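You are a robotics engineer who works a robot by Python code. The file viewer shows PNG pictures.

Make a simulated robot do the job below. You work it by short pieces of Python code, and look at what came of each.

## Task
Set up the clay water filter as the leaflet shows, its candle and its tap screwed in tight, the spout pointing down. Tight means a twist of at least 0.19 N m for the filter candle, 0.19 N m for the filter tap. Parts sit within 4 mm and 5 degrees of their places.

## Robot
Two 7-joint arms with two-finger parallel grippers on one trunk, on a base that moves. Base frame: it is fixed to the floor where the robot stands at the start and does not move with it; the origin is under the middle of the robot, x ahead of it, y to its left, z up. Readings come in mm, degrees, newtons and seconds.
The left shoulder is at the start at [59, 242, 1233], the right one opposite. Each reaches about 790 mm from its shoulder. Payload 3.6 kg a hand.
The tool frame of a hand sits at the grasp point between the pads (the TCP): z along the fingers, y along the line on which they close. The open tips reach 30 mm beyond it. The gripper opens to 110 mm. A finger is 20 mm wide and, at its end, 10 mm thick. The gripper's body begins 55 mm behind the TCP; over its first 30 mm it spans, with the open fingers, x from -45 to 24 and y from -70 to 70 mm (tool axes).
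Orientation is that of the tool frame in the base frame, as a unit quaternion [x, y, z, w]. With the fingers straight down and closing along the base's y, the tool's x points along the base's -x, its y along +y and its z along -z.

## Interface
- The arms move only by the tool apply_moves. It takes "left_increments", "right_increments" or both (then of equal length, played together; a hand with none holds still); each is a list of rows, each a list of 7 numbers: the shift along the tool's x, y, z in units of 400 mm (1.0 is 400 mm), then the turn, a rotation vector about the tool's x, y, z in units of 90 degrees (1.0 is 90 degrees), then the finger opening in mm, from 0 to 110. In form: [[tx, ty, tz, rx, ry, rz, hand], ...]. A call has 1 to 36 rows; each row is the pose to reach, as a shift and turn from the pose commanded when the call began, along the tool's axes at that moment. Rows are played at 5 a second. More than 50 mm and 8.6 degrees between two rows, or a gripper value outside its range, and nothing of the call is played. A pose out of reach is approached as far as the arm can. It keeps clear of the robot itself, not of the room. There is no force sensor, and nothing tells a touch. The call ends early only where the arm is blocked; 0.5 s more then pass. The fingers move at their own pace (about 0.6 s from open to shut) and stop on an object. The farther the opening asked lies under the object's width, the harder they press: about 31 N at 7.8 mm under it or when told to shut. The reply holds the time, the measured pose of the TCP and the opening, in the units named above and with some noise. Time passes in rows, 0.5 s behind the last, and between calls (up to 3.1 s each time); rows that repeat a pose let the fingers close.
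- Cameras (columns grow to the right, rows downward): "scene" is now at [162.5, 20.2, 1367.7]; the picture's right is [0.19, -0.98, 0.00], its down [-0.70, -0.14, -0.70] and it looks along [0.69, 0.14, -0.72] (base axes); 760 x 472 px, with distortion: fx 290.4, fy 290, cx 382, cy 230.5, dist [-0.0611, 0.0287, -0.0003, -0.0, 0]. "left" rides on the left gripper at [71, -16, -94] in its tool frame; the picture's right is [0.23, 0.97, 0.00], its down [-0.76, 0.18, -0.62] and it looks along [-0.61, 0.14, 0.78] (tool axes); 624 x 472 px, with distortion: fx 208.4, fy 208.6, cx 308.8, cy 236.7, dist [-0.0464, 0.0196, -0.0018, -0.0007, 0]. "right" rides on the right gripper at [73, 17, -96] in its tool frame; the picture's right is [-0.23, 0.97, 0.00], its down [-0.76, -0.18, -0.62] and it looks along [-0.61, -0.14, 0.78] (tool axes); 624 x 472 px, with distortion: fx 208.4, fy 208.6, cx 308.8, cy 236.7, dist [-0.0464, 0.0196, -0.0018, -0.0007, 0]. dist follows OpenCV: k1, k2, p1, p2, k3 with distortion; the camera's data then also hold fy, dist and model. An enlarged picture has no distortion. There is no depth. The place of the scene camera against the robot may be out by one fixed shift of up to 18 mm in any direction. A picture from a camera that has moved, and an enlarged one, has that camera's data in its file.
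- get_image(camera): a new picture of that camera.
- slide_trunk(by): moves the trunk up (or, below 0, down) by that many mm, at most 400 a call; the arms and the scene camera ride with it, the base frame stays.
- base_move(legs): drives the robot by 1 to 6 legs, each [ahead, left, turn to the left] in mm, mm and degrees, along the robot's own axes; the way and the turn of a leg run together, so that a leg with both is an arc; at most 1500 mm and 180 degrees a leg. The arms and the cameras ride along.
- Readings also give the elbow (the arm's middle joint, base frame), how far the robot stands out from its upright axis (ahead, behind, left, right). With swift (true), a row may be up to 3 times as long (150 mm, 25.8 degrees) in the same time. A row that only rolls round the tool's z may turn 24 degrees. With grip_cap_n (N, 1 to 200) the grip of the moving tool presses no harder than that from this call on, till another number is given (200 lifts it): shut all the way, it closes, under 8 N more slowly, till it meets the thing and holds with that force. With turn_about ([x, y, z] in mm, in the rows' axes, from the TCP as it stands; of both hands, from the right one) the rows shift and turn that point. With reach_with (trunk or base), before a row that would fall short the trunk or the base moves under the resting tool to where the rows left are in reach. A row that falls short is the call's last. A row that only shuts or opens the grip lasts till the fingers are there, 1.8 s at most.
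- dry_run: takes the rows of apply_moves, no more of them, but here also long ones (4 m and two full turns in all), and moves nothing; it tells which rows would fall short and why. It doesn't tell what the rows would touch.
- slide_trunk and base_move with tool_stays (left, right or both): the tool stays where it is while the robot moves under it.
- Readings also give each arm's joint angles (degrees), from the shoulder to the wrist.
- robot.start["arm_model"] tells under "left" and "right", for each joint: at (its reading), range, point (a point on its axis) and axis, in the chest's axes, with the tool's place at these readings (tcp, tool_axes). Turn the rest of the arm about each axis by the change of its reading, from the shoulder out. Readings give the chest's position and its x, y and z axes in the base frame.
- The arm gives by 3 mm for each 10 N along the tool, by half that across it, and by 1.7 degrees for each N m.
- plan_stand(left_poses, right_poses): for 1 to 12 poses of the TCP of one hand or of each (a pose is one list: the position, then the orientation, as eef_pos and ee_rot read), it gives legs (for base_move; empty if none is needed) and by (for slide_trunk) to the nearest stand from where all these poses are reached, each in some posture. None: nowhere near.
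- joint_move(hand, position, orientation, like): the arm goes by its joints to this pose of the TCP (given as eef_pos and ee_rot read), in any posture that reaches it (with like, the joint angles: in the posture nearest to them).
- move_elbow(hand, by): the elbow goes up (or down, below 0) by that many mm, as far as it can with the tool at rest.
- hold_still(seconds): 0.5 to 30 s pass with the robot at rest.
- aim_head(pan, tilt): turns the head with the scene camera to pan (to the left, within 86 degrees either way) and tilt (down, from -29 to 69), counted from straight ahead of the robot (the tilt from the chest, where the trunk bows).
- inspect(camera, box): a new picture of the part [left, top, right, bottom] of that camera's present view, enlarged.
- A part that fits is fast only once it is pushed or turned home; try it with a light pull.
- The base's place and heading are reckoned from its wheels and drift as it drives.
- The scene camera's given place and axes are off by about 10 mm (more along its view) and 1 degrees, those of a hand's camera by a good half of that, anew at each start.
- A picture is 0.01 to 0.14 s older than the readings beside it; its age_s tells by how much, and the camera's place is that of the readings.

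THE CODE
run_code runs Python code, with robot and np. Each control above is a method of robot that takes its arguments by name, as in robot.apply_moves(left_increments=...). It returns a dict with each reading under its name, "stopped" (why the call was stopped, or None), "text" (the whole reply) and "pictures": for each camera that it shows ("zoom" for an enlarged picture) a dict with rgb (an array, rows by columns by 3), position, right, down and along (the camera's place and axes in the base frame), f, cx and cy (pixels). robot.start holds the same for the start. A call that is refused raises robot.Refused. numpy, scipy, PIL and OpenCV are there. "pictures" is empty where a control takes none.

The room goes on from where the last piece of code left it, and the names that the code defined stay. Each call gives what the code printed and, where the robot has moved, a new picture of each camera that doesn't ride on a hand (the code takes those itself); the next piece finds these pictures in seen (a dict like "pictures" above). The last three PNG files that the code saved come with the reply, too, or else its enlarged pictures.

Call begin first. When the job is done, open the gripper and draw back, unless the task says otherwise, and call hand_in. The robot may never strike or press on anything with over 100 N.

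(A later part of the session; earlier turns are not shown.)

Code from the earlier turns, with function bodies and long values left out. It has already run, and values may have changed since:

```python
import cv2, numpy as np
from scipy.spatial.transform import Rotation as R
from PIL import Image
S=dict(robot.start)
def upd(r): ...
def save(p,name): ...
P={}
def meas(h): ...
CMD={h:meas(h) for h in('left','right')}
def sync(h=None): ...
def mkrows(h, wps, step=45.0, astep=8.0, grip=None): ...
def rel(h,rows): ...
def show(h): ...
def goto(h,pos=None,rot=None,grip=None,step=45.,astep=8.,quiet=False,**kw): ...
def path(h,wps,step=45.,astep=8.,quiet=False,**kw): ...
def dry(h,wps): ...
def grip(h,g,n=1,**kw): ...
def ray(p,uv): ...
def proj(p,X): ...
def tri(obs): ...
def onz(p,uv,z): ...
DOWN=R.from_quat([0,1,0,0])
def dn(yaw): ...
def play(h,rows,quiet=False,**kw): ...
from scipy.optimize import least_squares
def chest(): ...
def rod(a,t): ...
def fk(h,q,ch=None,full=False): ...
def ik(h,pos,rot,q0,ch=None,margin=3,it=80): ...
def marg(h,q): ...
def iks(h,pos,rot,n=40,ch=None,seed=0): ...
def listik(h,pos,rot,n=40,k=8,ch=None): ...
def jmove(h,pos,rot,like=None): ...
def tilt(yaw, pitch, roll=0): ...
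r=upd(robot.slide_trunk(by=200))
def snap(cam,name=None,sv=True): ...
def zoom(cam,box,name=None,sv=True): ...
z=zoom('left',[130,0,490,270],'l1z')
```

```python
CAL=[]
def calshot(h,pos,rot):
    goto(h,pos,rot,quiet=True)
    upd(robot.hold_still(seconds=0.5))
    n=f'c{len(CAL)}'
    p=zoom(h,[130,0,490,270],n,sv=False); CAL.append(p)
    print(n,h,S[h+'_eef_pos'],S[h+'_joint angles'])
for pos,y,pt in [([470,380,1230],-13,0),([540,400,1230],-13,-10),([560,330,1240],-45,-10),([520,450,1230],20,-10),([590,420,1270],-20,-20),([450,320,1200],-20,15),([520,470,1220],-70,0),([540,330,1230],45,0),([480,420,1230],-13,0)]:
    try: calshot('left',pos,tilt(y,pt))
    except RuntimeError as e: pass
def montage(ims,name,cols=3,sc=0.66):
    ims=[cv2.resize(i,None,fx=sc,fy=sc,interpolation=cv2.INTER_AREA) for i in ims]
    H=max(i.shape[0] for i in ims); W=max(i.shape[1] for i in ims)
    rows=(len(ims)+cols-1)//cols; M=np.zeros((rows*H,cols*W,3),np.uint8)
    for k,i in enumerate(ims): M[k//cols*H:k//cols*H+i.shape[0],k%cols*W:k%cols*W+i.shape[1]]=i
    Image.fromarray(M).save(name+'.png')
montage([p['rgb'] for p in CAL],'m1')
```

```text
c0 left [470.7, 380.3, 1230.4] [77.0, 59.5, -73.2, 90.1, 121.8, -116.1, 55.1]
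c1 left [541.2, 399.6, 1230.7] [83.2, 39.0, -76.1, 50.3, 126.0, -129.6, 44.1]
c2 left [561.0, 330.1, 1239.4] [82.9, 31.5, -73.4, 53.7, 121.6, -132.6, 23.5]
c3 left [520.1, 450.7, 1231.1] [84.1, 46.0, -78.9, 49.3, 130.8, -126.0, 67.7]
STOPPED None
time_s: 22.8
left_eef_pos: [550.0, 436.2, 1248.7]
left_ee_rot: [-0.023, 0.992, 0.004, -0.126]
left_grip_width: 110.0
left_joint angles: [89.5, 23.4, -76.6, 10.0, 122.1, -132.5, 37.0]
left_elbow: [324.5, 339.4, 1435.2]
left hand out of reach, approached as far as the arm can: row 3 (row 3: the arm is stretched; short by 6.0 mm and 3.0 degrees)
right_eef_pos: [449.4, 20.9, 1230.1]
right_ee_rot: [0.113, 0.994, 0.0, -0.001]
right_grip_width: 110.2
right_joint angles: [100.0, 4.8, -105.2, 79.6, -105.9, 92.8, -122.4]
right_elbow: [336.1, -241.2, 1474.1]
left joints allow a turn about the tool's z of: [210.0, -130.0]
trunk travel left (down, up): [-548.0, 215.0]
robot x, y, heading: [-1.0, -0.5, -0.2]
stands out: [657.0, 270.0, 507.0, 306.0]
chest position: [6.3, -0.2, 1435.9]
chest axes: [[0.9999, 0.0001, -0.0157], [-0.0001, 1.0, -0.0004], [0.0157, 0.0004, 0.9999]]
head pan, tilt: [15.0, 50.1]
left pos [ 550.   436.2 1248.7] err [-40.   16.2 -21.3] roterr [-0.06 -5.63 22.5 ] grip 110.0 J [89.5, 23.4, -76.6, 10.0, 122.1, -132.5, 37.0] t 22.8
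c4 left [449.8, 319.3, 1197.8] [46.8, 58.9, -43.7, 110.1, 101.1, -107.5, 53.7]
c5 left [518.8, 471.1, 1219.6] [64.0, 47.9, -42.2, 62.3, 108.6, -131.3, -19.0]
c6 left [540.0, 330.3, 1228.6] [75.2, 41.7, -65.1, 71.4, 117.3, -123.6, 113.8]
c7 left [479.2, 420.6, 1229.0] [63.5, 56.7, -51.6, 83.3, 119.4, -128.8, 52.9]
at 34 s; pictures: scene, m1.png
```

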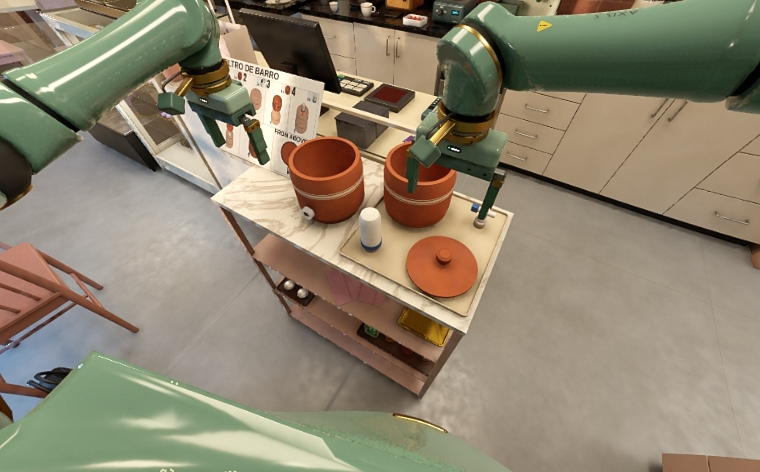

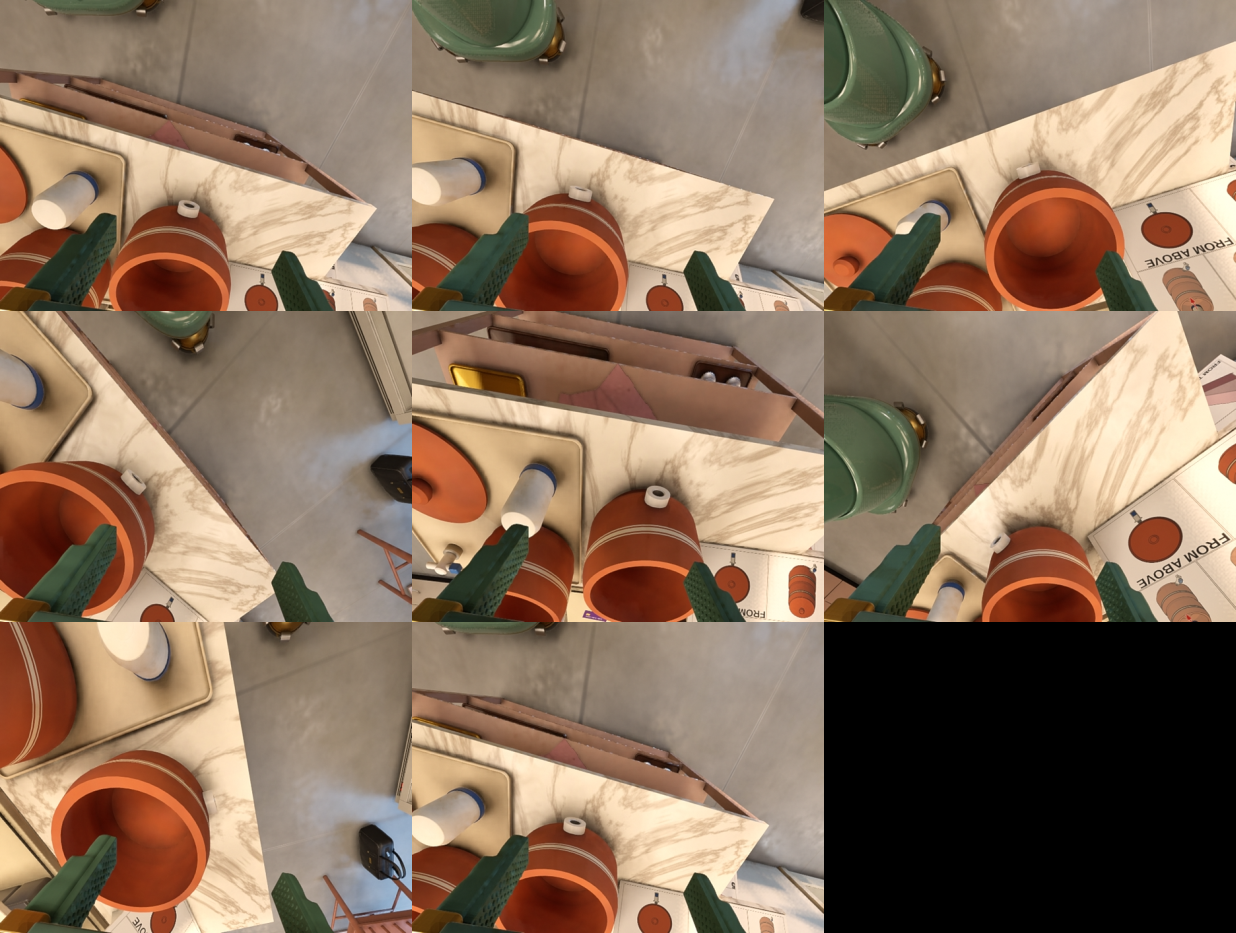

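```python
from scipy.sparse import lil_matrix
HE={'left':np.zeros(6),'right':np.zeros(6)}   # correction in camera frame: shift mm, rot deg
def cor(p,he=None):
    if 'hand' not in p or p.get('cor'): return p
    he=HE[p['hand']] if he is None else he
    M=np.stack([p['right'],p['down'],p['along']],1); U,_,Vt=np.linalg.svd(M); M=U@Vt
    q=dict(p); q['position']=p['position']+M@he[:3]; M2=M@R.from_rotvec(np.radians(he[3:6])).as_matrix()
    q['right'],q['down'],q['along']=M2.T; q['cor']=True; return q
def warp(p,z,x0,y0,x1,y1,res=1.0):
    xs=np.arange(x0,x1,res); ys=np.arange(y0,y1,res)
    Y,X=np.meshgrid(ys[::-1],xs[::-1])
    G=np.stack([X.ravel(),Y.ravel(),np.full(X.size,z)],1)
    uv=proj(p,G).astype(np.float32); uv[((G-p['position'])@p['along'])<10]=-10
    return cv2.remap(p['rgb'],uv[:,0].reshape(X.shape),uv[:,1].reshape(X.shape),cv2.INTER_CUBIC),(xs[-1],ys[-1],res)
def feats(p,z=900,box=(330,-200,950,750),res=1.0):
    w,(xm,ym,res)=warp(p,z,*box,res)
    g=cv2.cvtColor(w,cv2.COLOR_RGB2GRAY); m=cv2.erode((g>70).astype(np.uint8),np.ones((9,9),np.uint8))
    k,d=cv2.SIFT_create(contrastThreshold=0.012).detectAndCompute(g,m)
    if d is None: return np.zeros((0,3)),np.zeros((0,2)),np.zeros((0,128),np.float32)
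    X=np.array([[xm-a.pt[1]*res,ym-a.pt[0]*res,z] for a in k])
    return X,proj(p,X).reshape(-1,2),d
def pairs(ps,z=900,box=(330,-200,950,750),tol=35):
    F=[feats(cor(p),z,box) for p in ps]; out=[]
    bf=cv2.BFMatcher()
    for i in range(len(ps)):
        for j in range(i+1,len(ps)):
            if len(F[i][2])<5 or len(F[j][2])<5: continue
            ms=[m for m,n in bf.knnMatch(F[i][2],F[j][2],k=2) if m.distance<0.75*n.distance and np.linalg.norm(F[i][0][m.queryIdx]-F[j][0][m.trainIdx])<tol]
            if len(ms)<10: continue
            a=np.array([m.queryIdx for m in ms]); b=np.array([m.trainIdx for m in ms])
            H,inl=cv2.findHomography(F[i][0][a,:2],F[j][0][b,:2],cv2.RANSAC,1.2)
            if H is None or inl.sum()<10: continue
            inl=inl.ravel()>0
            out.append((i,j,F[i][1][a[inl]],F[j][1][b[inl]]))
    return out
def calib(ps,prs,hands,z0=900):
    def un(x):
        he=dict(HE)
        for k,h in enumerate(hands): he[h]=x[1+6*k:7+6*k]
        o=1+6*len(hands)
        return he,[cor(dict(cor(p,he[p['hand']]),cor=False),x[o+6*i:o+6*i+6]) for i,p in enumerate(ps)],x[o:].reshape(-1,6)
    def res(x):
        he,c,d=un(x); r=[]
        for i,j,a,b in prs:
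            r.append((onz(c[i],a,x[0])-onz(c[j],b,x[0]))[:,:2].ravel()/0.6)
        for h in hands: r.append(he[h]/np.array([5,5,5,.6,.6,.6]))
        r.append((d/np.array([.4,.4,.4,.06,.06,.06])).ravel())
        return np.concatenate(r)
    x0=np.r_[z0,np.concatenate([HE[h] for h in hands]),np.zeros(6*len(ps))]
    s=least_squares(res,x0,loss='soft_l1',f_scale=2.0,x_scale='jac')
    he,c,d=un(s.x); cov=np.linalg.inv(s.jac.T@s.jac)
    print('z',s.x[0],'rms',np.sqrt(np.mean(s.fun**2)),'sd',np.sqrt(np.diag(cov))[:1+6*len(hands)]); print(he); print(d.round(2))
    return s.x[0],he
prs=pairs(CAL); print([(i,j,len(a)) for i,j,a,b in prs])
ZT,he=calib(CAL,prs,['left'])
```

```text
[(0, 1, 354), (0, 2, 340), (0, 3, 340), (0, 4, 242), (0, 5, 156), (0, 6, 228), (0, 7, 381), (1, 2, 384), (1, 3, 470), (1, 4, 191), (1, 5, 193), (1, 6, 238), (1, 7, 422), (2, 3, 353), (2, 4, 217), (2, 5, 174), (2, 6, 241), (2, 7, 323), (3, 4, 196), (3, 5, 210), (3, 6, 263), (3, 7, 409), (4, 5, 192), (4, 6, 204), (4, 7, 202), (5, 6, 158), (5, 7, 200), (6, 7, 237)]
z 928.0808454617113 rms 0.6371703601456502 sd [2.8   0.676 2.097 6.055 0.038 0.12  0.16 ]
{'left': array([  1.01 , -16.974,  40.799,   0.164,   0.697,  -0.452]), 'right': array([0., 0., 0., 0., 0., 0.])}
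[[  2.64   1.23   3.1    0.04  -0.03  -0.03]
 [ -1.47  -0.31  -0.27  -0.02  -0.02   0.02]
 [  8.07  -6.59  -1.74   0.05  -0.05   0.  ]
 [-13.96  -1.91  -2.49   0.06   0.01  -0.06]
 [ 14.15  -1.1   -2.32   0.04   0.12   0.13]
 [ -0.48   1.84   0.57  -0.06   0.    -0.03]
 [  0.38   0.49   0.83  -0.03   0.04   0.02]
 [ -4.04   0.86   2.15  -0.1   -0.04  -0.03]]
at 34 s; pictures: none, as the robot has not moved
```

```python
def calib(ps,prs,hands,z0=900,nmax=60):
    rng=np.random.default_rng(0)
    prs=[(i,j,a[k],b[k]) for i,j,a,b in prs for k in [rng.permutation(len(a))[:nmax]]]
    def un(x):
        he=dict(HE)
        for k,h in enumerate(hands): he[h]=x[1+6*k:7+6*k]
        o=1+6*len(hands)
        return he,[cor(dict(cor(p,he[p['hand']]),cor=False),x[o+6*i:o+6*i+6]) for i,p in enumerate(ps)],x[o:].reshape(-1,6)
    def res(x):
        he,c,d=un(x); r=[]
        for i,j,a,b in prs:
            r.append((proj(c[j],onz(c[i],a,x[0]))-b).ravel()/1.0)
            r.append((proj(c[i],onz(c[j],b,x[0]))-a).ravel()/1.0)
        for h in hands: r.append(he[h]/np.array([5,5,5,.6,.6,.6]))
        r.append((d/np.array([.4,.4,.4,.06,.06,.06])).ravel())
        return np.concatenate(r)
    x0=np.r_[z0,np.concatenate([HE[h] for h in hands]),np.zeros(6*len(ps))]
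    s=least_squares(res,x0,loss='soft_l1',f_scale=2.0,x_scale='jac')
    he,c,d=un(s.x); cov=np.linalg.inv(s.jac.T@s.jac)
    print('z',s.x[0],'rms',np.sqrt(np.mean(s.fun**2)),'sd',np.sqrt(np.diag(cov))[:1+6*len(hands)]); print(he); print(d.round(2))
    return s.x[0],he
ZT,he=calib(CAL,prs,['left'])
HE.update(he)
w,_=warp(cor(CAL[4]),ZT,330,-200,950,750,1.0)
w2,_=warp(cor(CAL[2]),ZT,330,-200,950,750,1.0)
Image.fromarray(np.vstack([w,w2])).save('w.png')
```

```text
z 920.2350131055069 rms 0.2725038173579915 sd [1.543 0.594 1.058 1.8   0.05  0.104 0.12 ]
{'left': array([  1.488,  -2.859, -14.183,   0.158,   0.4  ,  -0.025]), 'right': array([0., 0., 0., 0., 0., 0.])}
[[ 0.63 -0.75  0.05  0.13 -0.   -0.01]
 [ 0.36 -0.22  0.05  0.    0.04  0.06]
 [-0.    0.51  0.36 -0.05  0.01  0.04]
 [-1.06 -0.09 -0.52  0.   -0.03 -0.06]
 [-0.09 -0.07  0.04  0.02 -0.    0.01]
 [-0.16  0.02 -0.15  0.   -0.   -0.03]
 [ 0.09  0.46 -0.05 -0.05  0.01  0.01]
 [-0.01  0.06  0.11 -0.01 -0.02 -0.02]]
at 34 s; pictures: w.png
```

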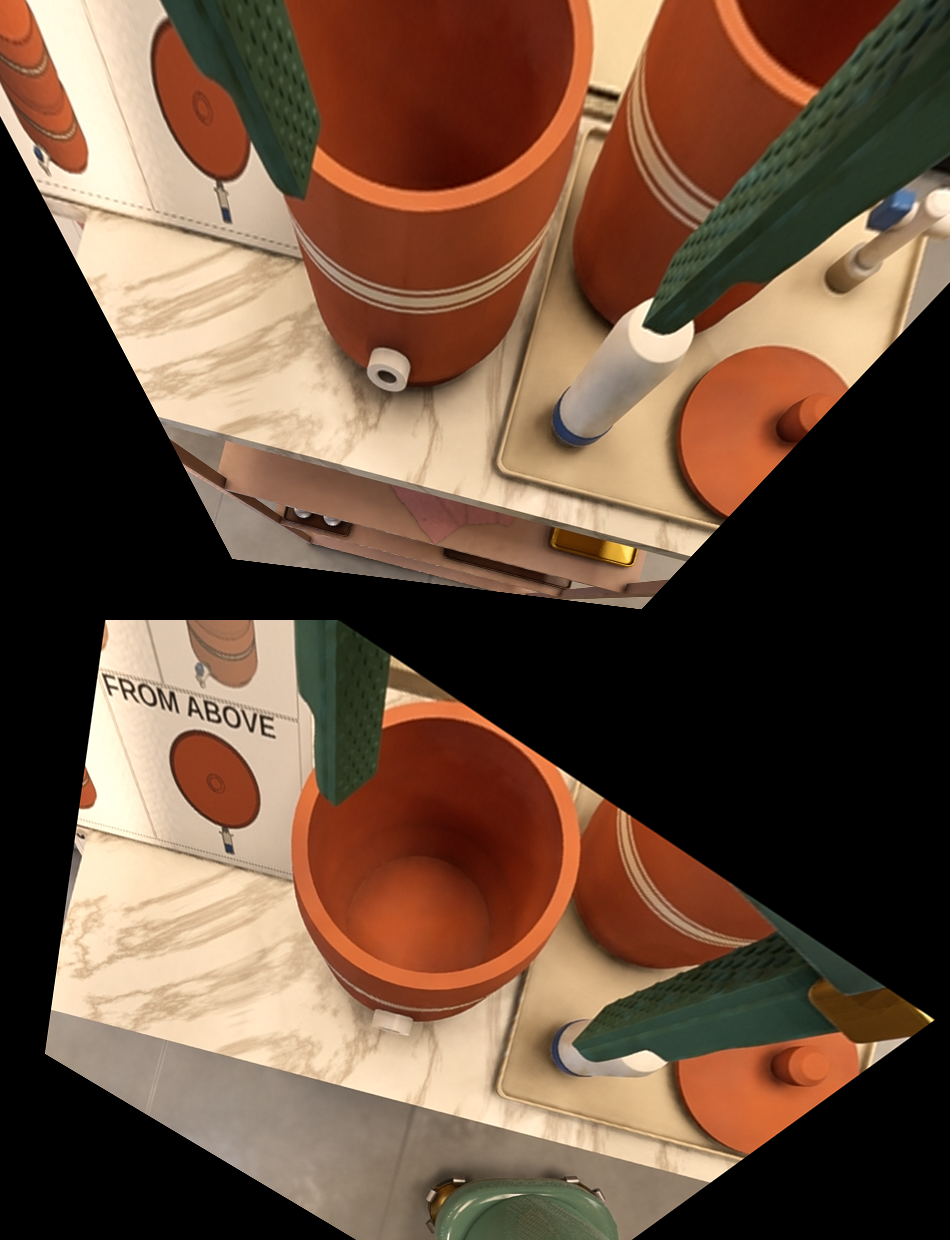

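```python
c=cor(CAL[1]); d=cor(CAL[2]); 
print('base front', onz(c,((500-412)/.66,62/.66),100),onz(c,((500-412)/.66,62/.66),200), onz(c,((556-412)/.66,58/.66),60))
print(tri([(c,((557-412)/.66,58/.66)),(d,((941-824)/.66,97/.66))]))
FI={}
for g in (110,60,20):
    grip('left',g,n=3,quiet=True)
    FI['left',g]=zoom('left',[200,160,420,325]); FI['left',g]['w']=S['left_grip_width']
grip('left',110,n=2)
for g in (110,60,20):
    grip('right',g,n=3,quiet=True)
    FI['right',g]=zoom('right',[200,160,420,325]); FI['right',g]['w']=S['right_grip_width']
grip('right',110,n=2)
def draw(p,pts=(),lines=(),col=(0,255,255),im=None,sc=1):
    im=(p['rgb'].copy() if sc==1 else cv2.resize(p['rgb'],None,fx=sc,fy=sc,interpolation=cv2.INTER_CUBIC)) if im is None else im
    f=lambda X:np.round(((proj(p,X).reshape(-1,2)+.5)*sc-.5)*16).astype(np.int32)
    for X in pts:
        u=f(X)[0]; cv2.circle(im,(int(u[0]),int(u[1])),32,col,1,cv2.LINE_AA,4)
    for L in lines:
        cv2.polylines(im,[f(L)],False,col,1,cv2.LINE_AA,4)
    return im
def fingerlines(p,w):
    t,r=p['tcp']; return [t+r.apply([[10,s*w/2,0],[10,s*w/2,30],[-10,s*w/2,30],[-10,s*w/2,0]]) for s in(-1,1)]+[t+r.apply([[10,s*w/2,30],[10,s*(w/2+10),30],[10,s*(w/2+10),0]]) for s in(-1,1)]
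for h in('left','right'):
    ims=[]
    for g in (110,60,20):
        p=FI[h,g]; im=draw(p,lines=fingerlines(p,p['w']),col=(255,0,0))
        if h=='left': im=draw(cor(p),lines=fingerlines(p,p['w']),im=im)
        ims.append(im[:320]); print(p['w'])
    montage(ims,'f_'+h,cols=1,sc=1)
```

```text
base front [185.816 -20.838 100.   ] [209.134  12.535 200.   ] [160.278 198.964  60.   ]
(array([ -340.946,  -103.651, -1962.39 ]), [6.1, 6.1])
left pos [ 478.3  422.3 1228.1] err [-1.7  2.3 -1.9] roterr [ 0.01  0.11 -0.09] grip 109.6 J [63.5, 56.7, -51.7, 83.2, 119.6, -128.8, 52.9] t 38.3
right pos [ 448.9   20.8 1230.8] err [-1.1  0.8  0.8] roterr [-0.14 -0.21  0.03] grip 109.8 J [99.9, 4.8, -105.3, 79.9, -106.1, 92.6, -122.0] t 42.4
110.0
60.3
20.3
110.2
59.7
20.3
at 42 s; pictures: scene, f_left.png, f_right.png
```

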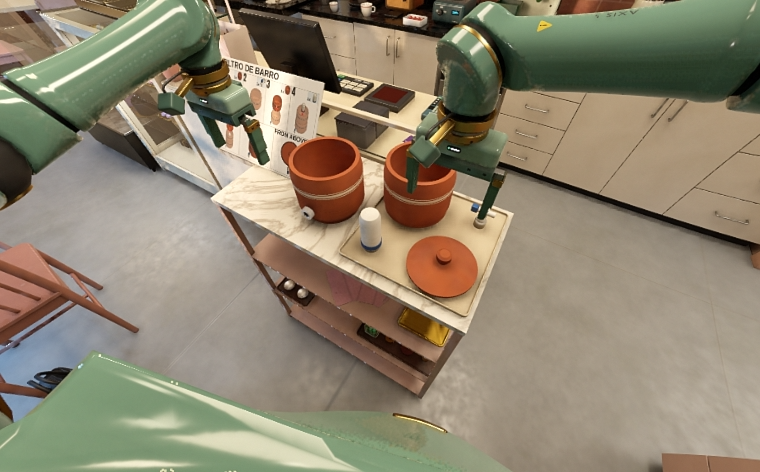

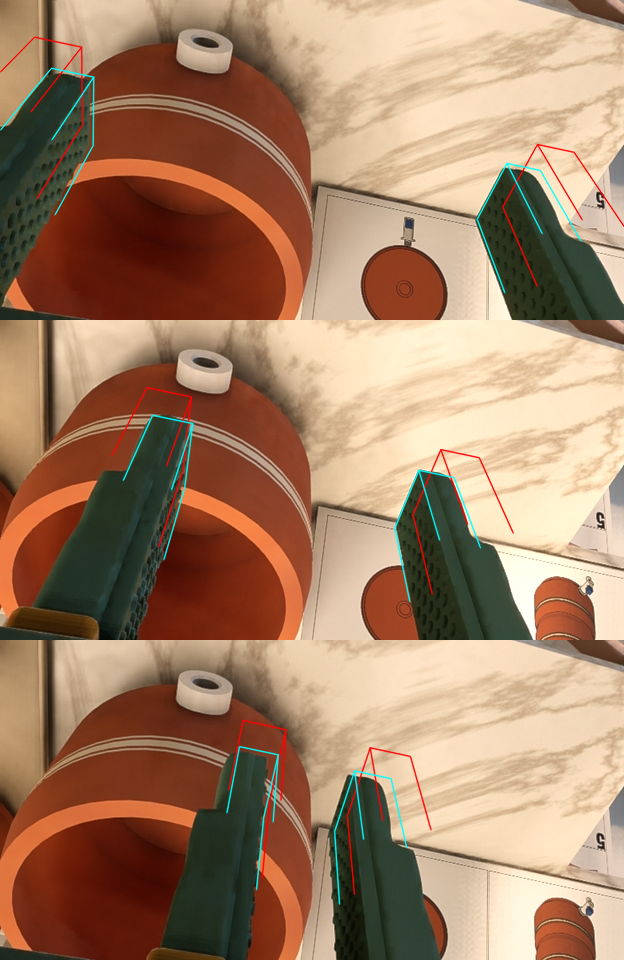

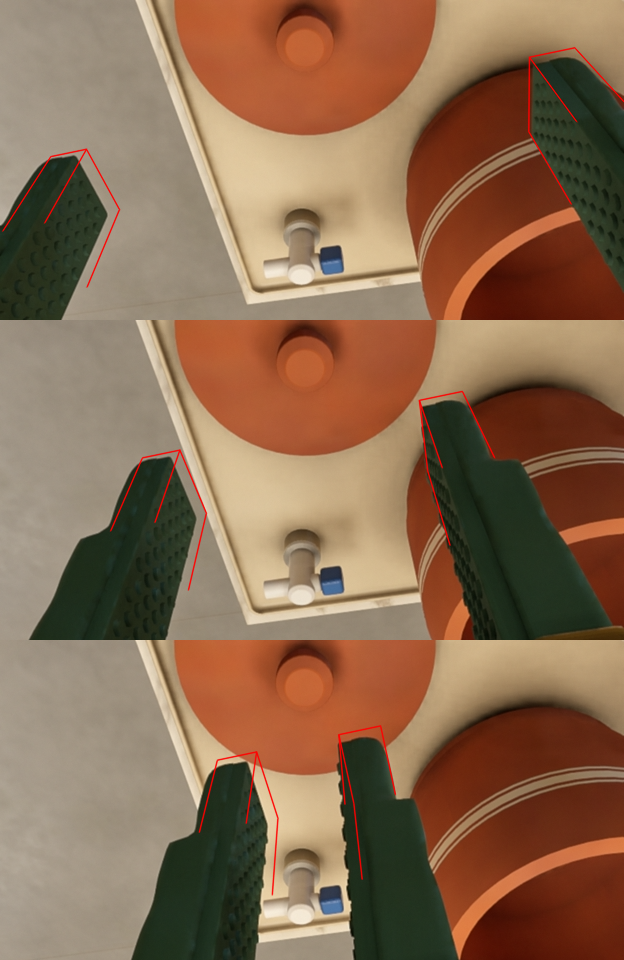

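```python
def bmove(legs,**kw):
    r=upd(robot.base_move(legs=[[float(x) for x in l] for l in legs],**kw)); sync()
    print(r['stopped'],S['robot x, y, heading'],S['stands out']); 
    if r['stopped']: print(r['text'])
    return r
goto('left',[420,330,1230],tilt(0,0))
goto('right',[380,-200,1230],tilt(20,0))
bmove([[48,-13,0],[0,0,-35]])
upd(robot.aim_head(pan=35,tilt=50))
show('left');show('right')
o=listik('left',[665,-90,1000],dn(90))
```

```text
left pos [ 420.3  330.4 1229.2] err [ 0.3  0.4 -0.8] roterr [-0.11  0.    0.11] grip 109.6 J [65.1, 60.5, -60.1, 107.1, 123.7, -124.6, 86.1] t 44.0
right pos [ 378.1 -200.9 1229.3] err [-1.9 -0.9 -0.7] roterr [-0.07 -0.25  0.28] grip 109.8 J [109.2, 46.6, -114.6, 119.4, -110.6, 88.3, -156.6] t 46.3
None [51.4, -14.6, -35.0] [471.0, 313.0, 576.0, 521.0]
left pos [ 581.9   15.3 1228.6] err [-0.1  0.1  0.1] roterr [0. 0. 0.] grip 109.6 J [65.0, 60.4, -59.4, 107.2, 124.3, -125.6, 86.7] t 50.5
right pos [ 242.4 -393.7 1229.4] err [ 0.2 -0.2 -0.1] roterr [0.13 0.1  0.  ] grip 109.8 J [109.2, 46.6, -114.6, 119.4, -110.6, 88.4, -156.6] t 50.5
[  77.   23. -122.   43.  -87.   65.  -55.] m 25.0 elbow [ 496.   86. 1345.]
[ 47.  -1.  18.  43. 133. 105. -99.] m 22.0 elbow [ 406.   32. 1235.]
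[  48.   -5.   30.   43.    7. -103.  141.] m 18.0 elbow [ 400.   16. 1241.]
[  57.   23.  -62.   43. -147.   90.  -66.] m 17.0 elbow [ 471.  106. 1276.]
[  56.   23.  -61.   43. -148.   90.  -66.] m 16.0 elbow [ 470.  106. 1275.]
[  56.   23.  -61.   43. -148.   90.  -66.] m 16.0 elbow [ 470.  106. 1275.]
[  50.   -8.   38.   43.   -1. -101.  138.] m 15.0 elbow [ 398.    7. 1246.]
[  51.   -9.   42.   43.   -6. -100.  136.] m 14.0 elbow [ 397.    1. 1249.]
at 51 s; pictures: scene
```

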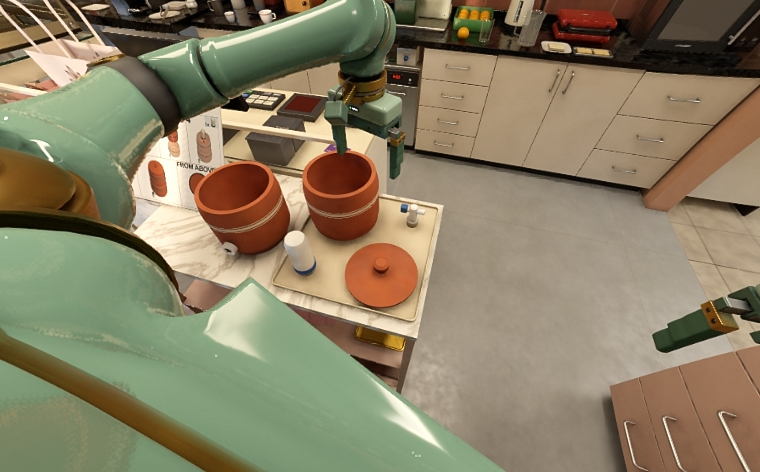

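```python
def look(h,X,size,name=None,sv=True):
    # zoom on world point X with a box of 'size' px wide
    t,r=meas(h); b=BASECAM[h]; p=dict(b['p']); 
    p['position']=t+r.apply(b['pos']); p['right'],p['down'],p['along']=r.apply(b['ax'])
    u=proj(cor(p),X); w=size/2; hh=w*472/624
    u=np.clip(u,[w,hh],[624-w,472-hh])
    return cor(zoom(h,[u[0]-w,u[1]-hh,u[0]+w,u[1]+hh],name,sv))
BASECAM={}
for h,k in(('left','l1'),('right','r1')):
    p=P[k]; t,r=p['tcp']
    BASECAM[h]=dict(p={a:b for a,b in p.items() if a!='rgb'},pos=r.inv().apply(p['position']-t),ax=r.inv().apply(np.stack([p['right'],p['down'],p['along']])))
print(BASECAM['left']['pos'],BASECAM['right']['pos'])
TAP=np.array([665,-90,965.])
goto('left',[620,-90,1190],tilt(-35,0)); a=look('left',TAP,110,'t1')
goto('left',[600,-110,1130],tilt(-15,10)); b=look('left',TAP,110,'t2')
print(tri([(a,(312,236)),(b,(312,236))]))
```

```text
[ 69.726 -18.311 -93.602] [ 73.952  17.843 -96.857]
left pos [ 619.3  -87.7 1188.9] err [-0.7  2.3 -1.1] roterr [0.   0.   0.09] grip 109.6 J [67.2, 39.1, -61.8, 82.9, 113.3, -123.9, 80.9] t 51.7
left pos [ 600.2 -109.  1129.3] err [ 0.2  1.  -0.7] roterr [-0.18  0.07 -0.01] grip 109.6 J [57.7, 37.7, -62.0, 90.3, 91.5, -111.2, 100.5] t 52.9
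(array([664.316, -89.847, 961.2  ]), [0.3, 0.3])
at 53 s; pictures: scene, t1.png, t2.png
```

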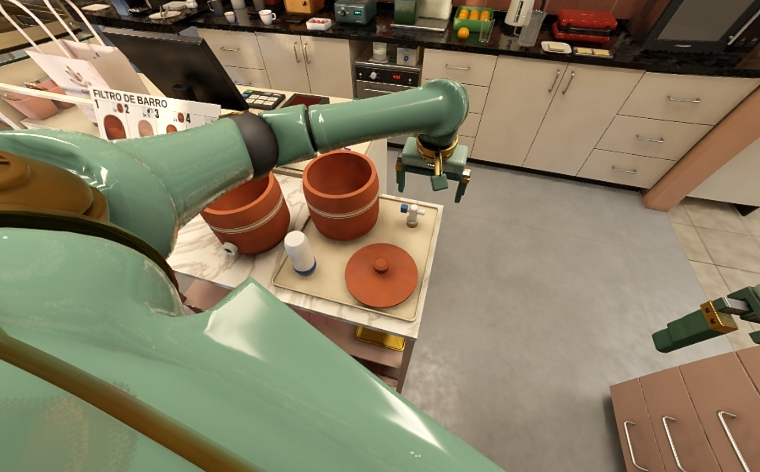

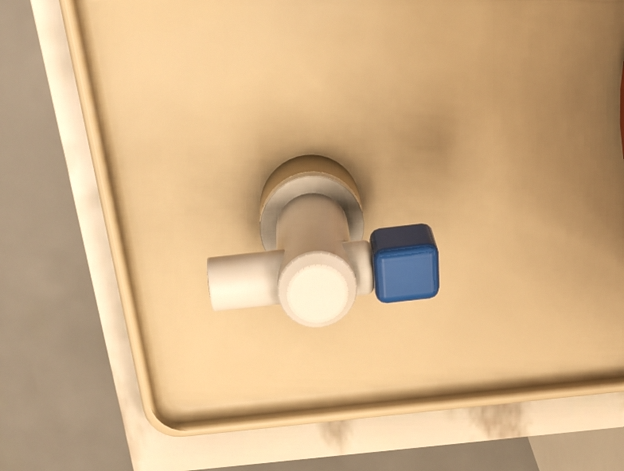

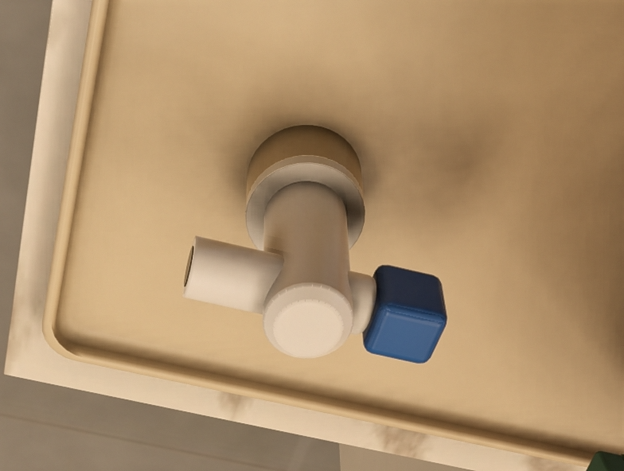

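```python
goto('left',[640,-130,1120],tilt(45,10)); c=look('left',TAP,110,'t3')
goto('left',[640,-100,1190],tilt(-40,0),quiet=True)
goto('left',[660,-60,1190],tilt(-105,0)); d=look('left',TAP,110,'t4')
```

```text
left pos [ 639.8 -130.5 1120.3] err [-0.2 -0.5  0.3] roterr [0.21 0.27 0.13] grip 109.6 J [65.0, 25.7, -65.8, 65.4, 94.2, -117.0, 153.5] t 54.8
left pos [ 659.4  -59.5 1189.8] err [-0.6  0.5 -0.2] roterr [-0.32  0.04 -0.11] grip 109.6 J [59.6, 36.3, -44.5, 75.9, 109.0, -134.8, 5.2] t 59.6
at 60 s; pictures: scene, t3.png, t4.png
```

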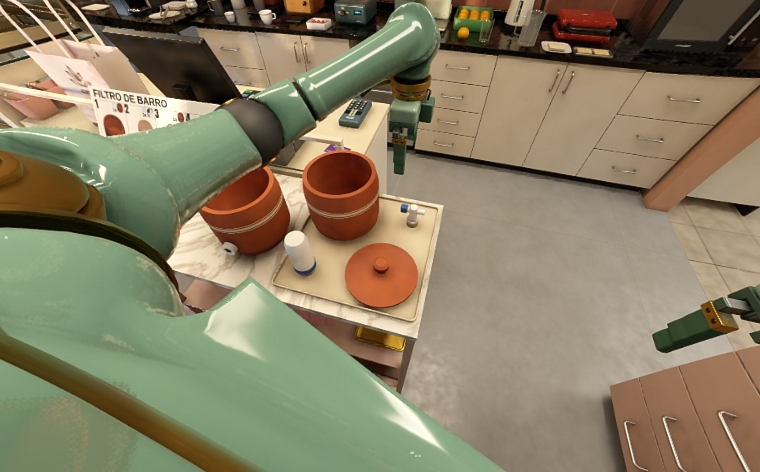

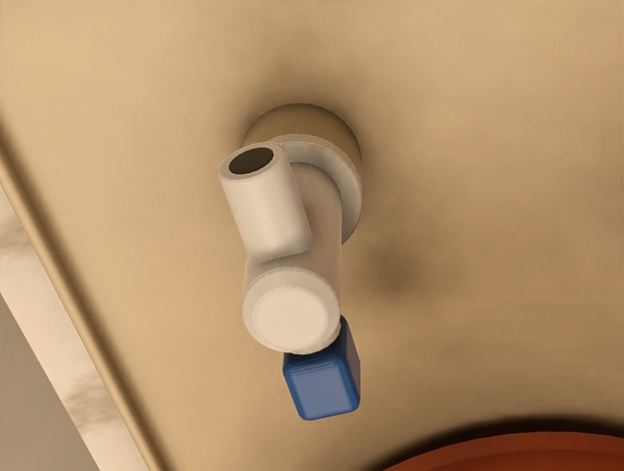

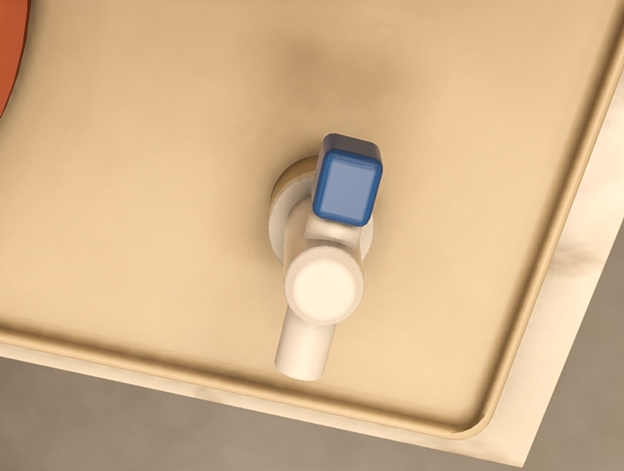

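```python
T=[cor(P[k]) for k in('t1','t2','t3','t4')]
top,e=tri(list(zip(T,[(317,293),(308,325),(291,313),(324,286)]))); print('top',top,e)
hd,e=tri(list(zip(T,[(407,275),(403,336),(323,386),(346,190)]))); print('handle',hd,e)
sp,e=tri([(T[1],(189,267)),(T[2],(251,160))]); print('spout',sp,e)
fl,e=tri(list(zip(T,[(312,225),(305,215),(301,195),(321,226)]))); print('flange',fl,e)
def circ(c,r,n=(0,0,1),N=72):
    n=np.array(n,float); n/=np.linalg.norm(n); a=np.cross(n,[0,0,1.]) if abs(n[2])<.9 else np.cross(n,[1.,0,0]); a/=np.linalg.norm(a); b=np.cross(n,a)
    t=np.linspace(0,2*np.pi,N+1)[:,None]; return np.array(c)+r*(np.cos(t)*a+np.sin(t)*b)
print(np.degrees(np.arctan2(*(sp-hd)[[1,0]])))
L=[circ(top,8),circ(top-[0,0,2.5],10.5),circ([top[0],top[1],fl[2]],16),circ([top[0],top[1],fl[2]],10.5),circ([top[0],top[1],926],16),circ(sp,7.5,(sp-hd)*[1,1,0])]
montage([draw(p,pts=[hd],lines=L) for p in T],'m',cols=2,sc=1)
```

```text
top [668.845 -91.063 990.067] [0.5, 1.0, 1.6, 0.5]
handle [674.956 -67.358 985.853] [0.3, 1.3, 1.9, 0.4]
spout [ 659.921 -120.218  979.038] [1.2, 1.2]
flange [668.535 -90.995 941.308] [0.1, 1.6, 2.4, 0.8]
-105.87783652661857
at 60 s; pictures: m.png
```

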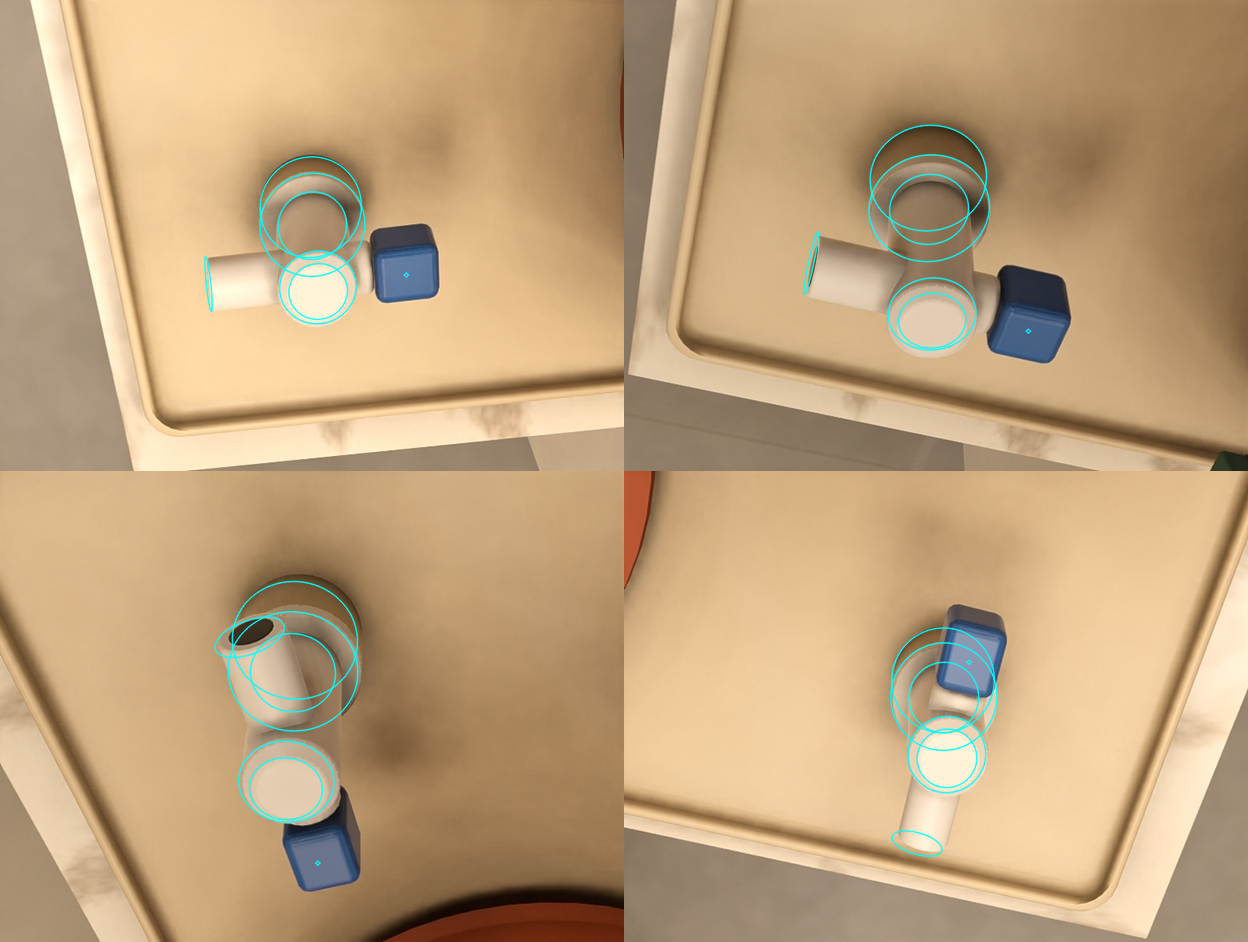

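```python
C=[cor(p) for p in CAL]
obs=[(C[0],(188/.66,204/.66)),(C[4],((658-412)/.66,(493-311)/.66)),(C[7],((575-412)/.66,(822-622)/.66)),(cor(FI['left',110]),(205,43))]
B0,e=tri(obs); print('boss',B0,e)
# edge-based circle fit
from scipy.ndimage import map_coordinates, gaussian_filter
def edgepts(p,curve,rng=6,thr=6,chan=None,sign=0):
    im=p['rgb'].astype(float); im=gaussian_filter(im,(0.8,0.8,0))
    u=proj(p,curve); t=np.gradient(u,axis=0); t/=np.linalg.norm(t,axis=1,keepdims=True)+1e-9; n=np.stack([t[:,1],-t[:,0]],1)
    if np.mean(np.sum((u-u.mean(0))*n,1))<0: n=-n
    s=np.arange(-rng,rng+.01,.25); out=[]; H,W=im.shape[:2]
    for k in range(len(u)):
        q=u[k]+s[:,None]*n[k]
        if q.min()<1 or q[:,0].max()>W-2 or q[:,1].max()>H-2: continue
        v=np.stack([map_coordinates(im[...,c],[q[:,1],q[:,0]],order=1) for c in range(3)],1)
        g=np.gradient(v,.25,axis=0); m=np.linalg.norm(g,axis=1) if sign==0 else sign*g.sum(1)/1.7
        j=np.argmax(m)
        if m[j]>thr and 0<j<len(s)-1: out.append((k,q[j],n[k]))
    return out
def fitmodel(ps,model,x0,rngs=(12,6,3),thr=6,prior=None,sign=0,verbose=True):
    # model(x,i) -> list of curves (Nx3) for picture i
    x=np.array(x0,float); xx=x.copy()
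    for rg in rngs:
        E=[[edgepts(p,c,rg,thr,sign=(sign[k] if isinstance(sign,(list,tuple)) else sign)) for k,c in enumerate(model(x,i))] for i,p in enumerate(ps)]
        E=[[(np.array([a[0] for a in e],int),np.array([a[1] for a in e]).reshape(-1,2),np.array([a[2] for a in e]).reshape(-1,2)) for e in ee] for ee in E]
        def res(x):
            r=[]
            for i,p in enumerate(ps):
                for c,(k,q,n) in zip(model(x,i),E[i]):
                    if len(k): r.append(np.sum((proj(p,c[k]).reshape(-1,2)-q)*n,1))
            if prior is not None: r.append((x-xx)/np.array(prior))
            return np.concatenate(r)
        s=least_squares(res,x,loss='cauchy',f_scale=max(.7,rg/5)); x=s.x
    if verbose: print('fit',x.round(2),'n',len(s.fun),'med',np.median(np.abs(s.fun)).round(2))
    return x
m=lambda x,i:[circ(x[:3],x[3]),circ(x[:3],x[4])]
ps=[C[2],C[3],C[6],C[4],C[0]]
x=fitmodel(ps,m,[640,335,1085,84,72],rngs=(20,12,6,3),sign=0)
montage([draw(p,lines=m(x,0),pts=[B0]) for p in ps],'m',cols=3,sc=.7)
q,ok=ik('left',[668.8,-91,988],dn(75),[65.0, 25.7, -65.8, 65.4, 94.2, -117.0, 153.5]);print(q,ok)
o=listik('left',[668.8,-91,988],dn(75),n=60,k=14)
```

```text
boss [536.771 358.468 975.153] [1.9, 0.7, 0.8, 0.7]
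fit [ 639.27  331.96 1088.34   78.63   78.63] n 546 med 0.66
[ 56.365  20.052 -59.506  35.954  83.042 -87.42  147.507] True
[  73.   20. -117.   36.  -90.   67.  -74.] m 30.0 elbow [ 487.   77. 1328.]
[ 49.  13. -24.  36.  56. -97. 143.] m 29.0 elbow [ 442.   74. 1249.]
[  73.   20. -118.   36.  127.  -66.  142.] m 29.0 elbow [ 487.   77. 1329.]
[  73.   20. -119.   36.  -89.   66.  -74.] m 28.0 elbow [ 487.   76. 1329.]
[ 50.  14. -31.  36.  61. -96. 144.] m 28.0 elbow [ 446.   79. 1253.]
[  48.    4.    3.   36.   31. -100.  135.] m 27.0 elbow [ 423.   49. 1242.]
[ 65.  22. -88.  36. 104. -77. 147.] m 25.0 elbow [ 480.   90. 1301.]
[  48.    2.   10.   36.   24. -100.  133.] m 25.0 elbow [ 419.   41. 1243.]
[  59.   21.  -69.   36. -139.   84.  -81.] m 25.0 elbow [ 471.   92. 1283.]
[  48.    1.   12.   36.   22. -100.  132.] m 24.0 elbow [ 418.   39. 1243.]
[ 49.  -0.  18.  36.  17. -99. 130.] m 23.0 elbow [ 416.   33. 1244.]
[  49.   -0.   19.   36.  135.   99. -111.] m 23.0 elbow [ 416.   32. 1245.]
[ 50.  -3.  26.  36.   8. -98. 127.] m 20.0 elbow [ 412.   24. 1247.]
[  75.   19. -127.   36.  -80.   63.  -74.] m 20.0 elbow [ 488.   71. 1336.]
at 60 s; pictures: m.png
```

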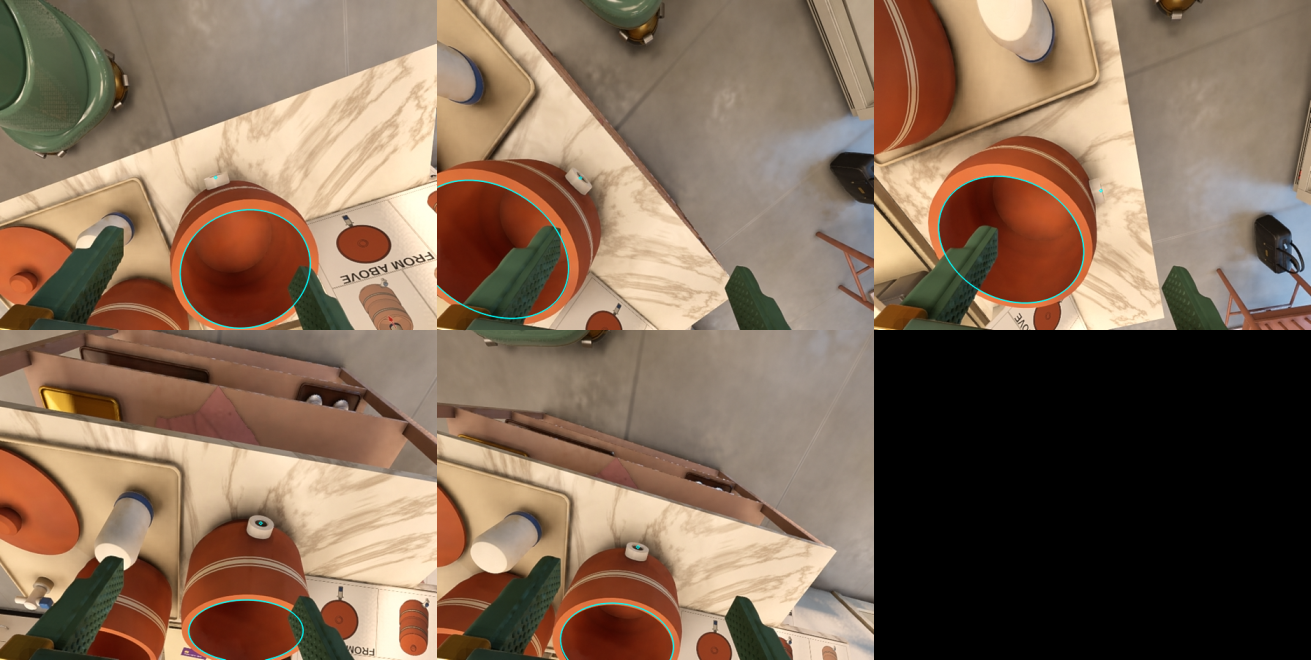

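```python
LP=np.array([639.3,332,1088.3])
goto('left',[660,-105,1150],tilt(-30,0),grip=44,quiet=True)
goto('left',[665,-100,1090],tilt(45,0))
goto('left',[668.8,-91,1035],dn(74.5))
upd(robot.hold_still(seconds=0.5))
p=look('left',[668.8,-91,980],130,'t5',sv=False)
Image.fromarray(draw(p,lines=L+fingerlines(p,S['left_grip_width']))).save('m.png')
```

```text
left pos [ 663.9  -99.8 1089.9] err [-1.1  0.2 -0.1] roterr [ 0.12  0.3  -0.18] grip 43.6 J [59.1, 28.1, -54.9, 58.8, 92.7, -110.0, 137.4] t 64.5
left pos [ 666.8  -90.  1034.1] err [-2.   1.  -0.9] roterr [0.09 0.07 0.06] grip 43.6 J [55.7, 25.4, -54.7, 50.4, 85.5, -99.9, 157.6] t 65.8
at 66 s; pictures: scene, m.png
```

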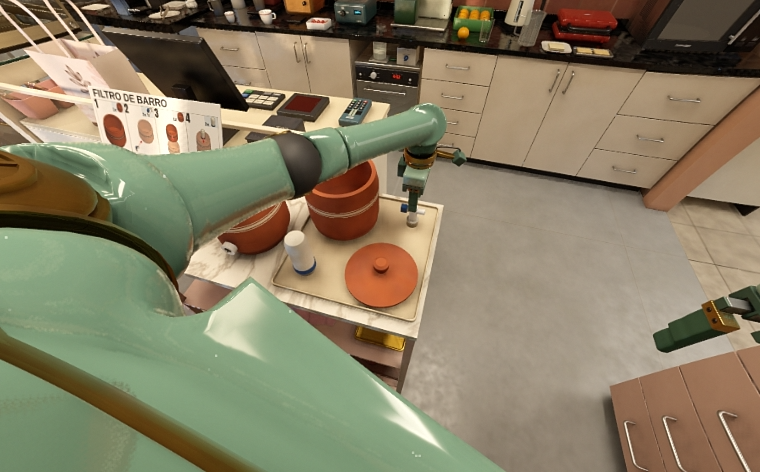

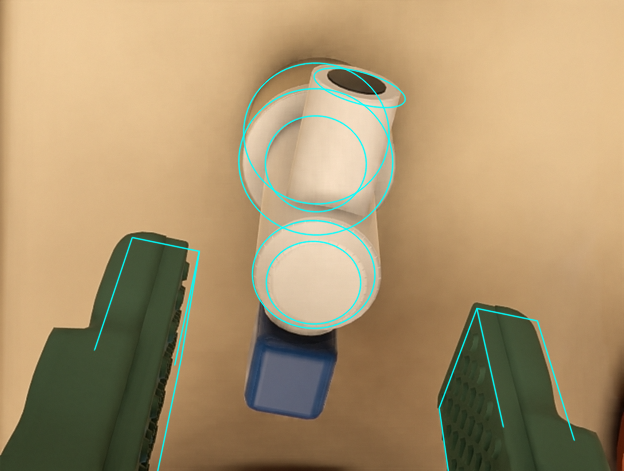

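```python
def avg(h,n=4):
    ps=[];rs=[]
    for i in range(n):
        upd(robot.hold_still(seconds=0.5)); p,r=meas(h); ps.append(p); rs.append(r.as_quat())
    S['sd']=np.std(ps,0)
    return np.mean(ps,0),R.from_quat(rs).mean()
def precise(h,pos,rot,it=1,**kw):
    goto(h,pos,rot,quiet=True,**kw)
    for i in range(it):
        CMD[h]=avg(h,3); goto(h,pos,rot,quiet=True)
    p,r=avg(h,3); print(h,'precise err',p-pos,np.degrees((r*rot.inv()).as_rotvec()),'sd',S['sd'],'J',S[h+'_joint angles'])
T5=cor(P['t5'])
print(tri([(T[0],(317,293)),(T[1],(308,325)),(T[3],(324,286)),(T5,(317,286))]))
precise('left',np.array([669,-91,1010.]),dn(74.5))
precise('left',np.array([669,-91,987.]),dn(74.5),step=10)
p=look('left',[668.8,-91,975],170,'t6',sv=False)
Image.fromarray(draw(p,lines=L+fingerlines(p,S['left_grip_width']))).save('m.png')
```

```text
(array([668.849, -90.928, 991.009]), [0.4, 0.4, 0.7, 0.7])
left precise err [ 0.5   -0.233 -0.8  ] [-0.39   0.135  0.225] sd [0.    0.047 0.   ] J [55.1, 22.8, -54.7, 43.9, 82.5, -94.2, 152.4]
left precise err [0.333 0.633 0.167] [ 0.117 -0.343 -0.187] sd [0.047 0.047 0.047] J [54.8, 20.1, -55.2, 38.1, 79.6, -89.5, 148.1]
at 75 s; pictures: scene, m.png
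```

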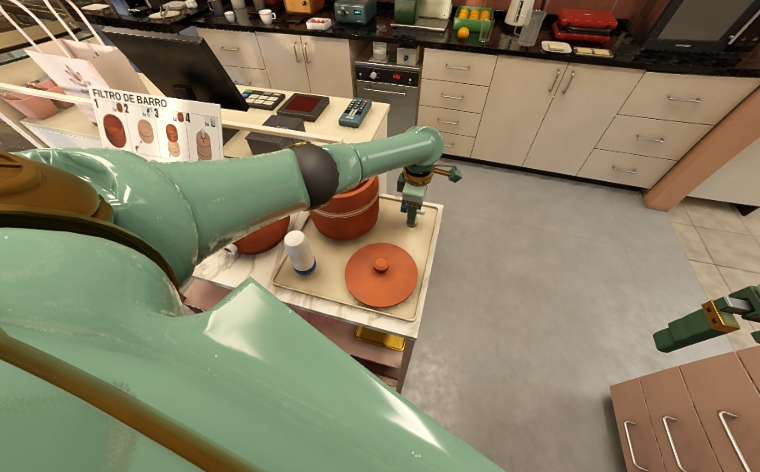

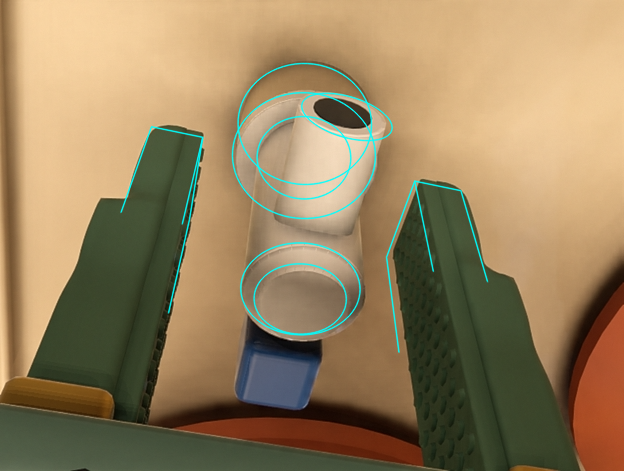

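```python
for k,p in P.items():
    if p.get('hand')=='left':
        t,r=p['tcp']; print(k,r.inv().apply(p['position']-t),r.inv().apply(p['along']),r.inv().apply(p['right']))
for k,p in FI.items():
    t,r=p['tcp']; print(k,r.inv().apply(p['position']-t),r.inv().apply(p['along']),r.inv().apply(p['right']))
for i in range(4):
    r=robot.get_image(camera='left'); print(r['left_eef_pos'],r['left_ee_rot'],r['pictures']['left']['position'],r['time_s'])
r=robot.inspect(camera='left',box=[200,100,400,250]); print(r.keys(), r['pictures']['zoom']['position'])
```

```text
l1 [ 69.726 -18.311 -93.602] [-0.608  0.144  0.781] [ 0.227  0.974 -0.003]
l1z [ 69.726 -18.311 -93.602] [-0.608  0.144  0.781] [ 0.227  0.974 -0.003]
c0 [ 69.823 -18.333 -93.602] [-0.608  0.144  0.781] [ 0.227  0.974 -0.003]
c1 [ 70.573 -17.949 -93.588] [-0.609  0.142  0.78 ] [0.227 0.974 0.001]
c2 [ 71.148 -17.955 -94.027] [-0.606  0.143  0.782] [ 0.227  0.974 -0.002]
c3 [ 71.343 -16.91  -92.255] [-0.608  0.142  0.781] [ 0.226  0.974 -0.001]
c4 [ 71.576 -15.609 -93.79 ] [-0.609  0.141  0.78 ] [0.229 0.973 0.002]
c5 [ 69.086 -16.355 -93.216] [-0.607  0.144  0.782] [ 0.228  0.974 -0.002]
c6 [ 72.77  -17.249 -93.313] [-0.607  0.142  0.782] [ 0.227  0.974 -0.001]
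c7 [ 70.278 -17.397 -94.162] [-0.606  0.141  0.783] [ 0.227  0.974 -0.   ]
t1 [ 70.503 -17.623 -94.4  ] [-0.607  0.141  0.782] [0.227 0.974 0.   ]
t2 [ 70.763 -16.569 -93.617] [-0.606  0.139  0.783] [0.227 0.974 0.002]
t3 [ 72.166 -16.809 -92.571] [-0.608  0.143  0.781] [ 0.228  0.974 -0.001]
t4 [ 71.126 -15.761 -93.812] [-0.604  0.142  0.784] [0.229 0.973 0.001]
t5 [ 72.259 -17.878 -93.632] [-0.606  0.14   0.783] [0.226 0.974 0.001]
t6 [ 72.442 -16.148 -93.477] [-0.608  0.141  0.781] [0.227 0.974 0.001]
('left', 110) [ 70.255 -17.494 -94.163] [-0.606  0.142  0.783] [ 0.227  0.974 -0.   ]
('left', 60) [ 71.53  -17.345 -93.3  ] [-0.607  0.143  0.782] [ 0.227  0.974 -0.002]
('left', 20) [ 69.782 -18.684 -93.3  ] [-0.607  0.142  0.782] [0.229 0.974 0.001]
('right', 110) [ 73.855  17.865 -96.958] [-0.608 -0.14   0.782] [-0.224  0.975  0.   ]
('right', 60) [ 74.047  17.843 -96.815] [-0.609 -0.14   0.781] [-0.224  0.975  0.   ]
('right', 20) [ 73.128  17.44  -95.818] [-0.609 -0.142  0.78 ] [-0.226  0.974  0.001]
Traceback (most recent call last):
  File "code23", line 8, in <module>
    r=robot.get_image(camera='left'); print(r['left_eef_pos'],r['left_ee_rot'],r['pictures']['left']['position'],r['time_s'])
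                                            ~^^^^^^^^^^^^^^^^
KeyError: 'left_eef_pos'
at 75 s; pictures: none, as the robot has not moved
```

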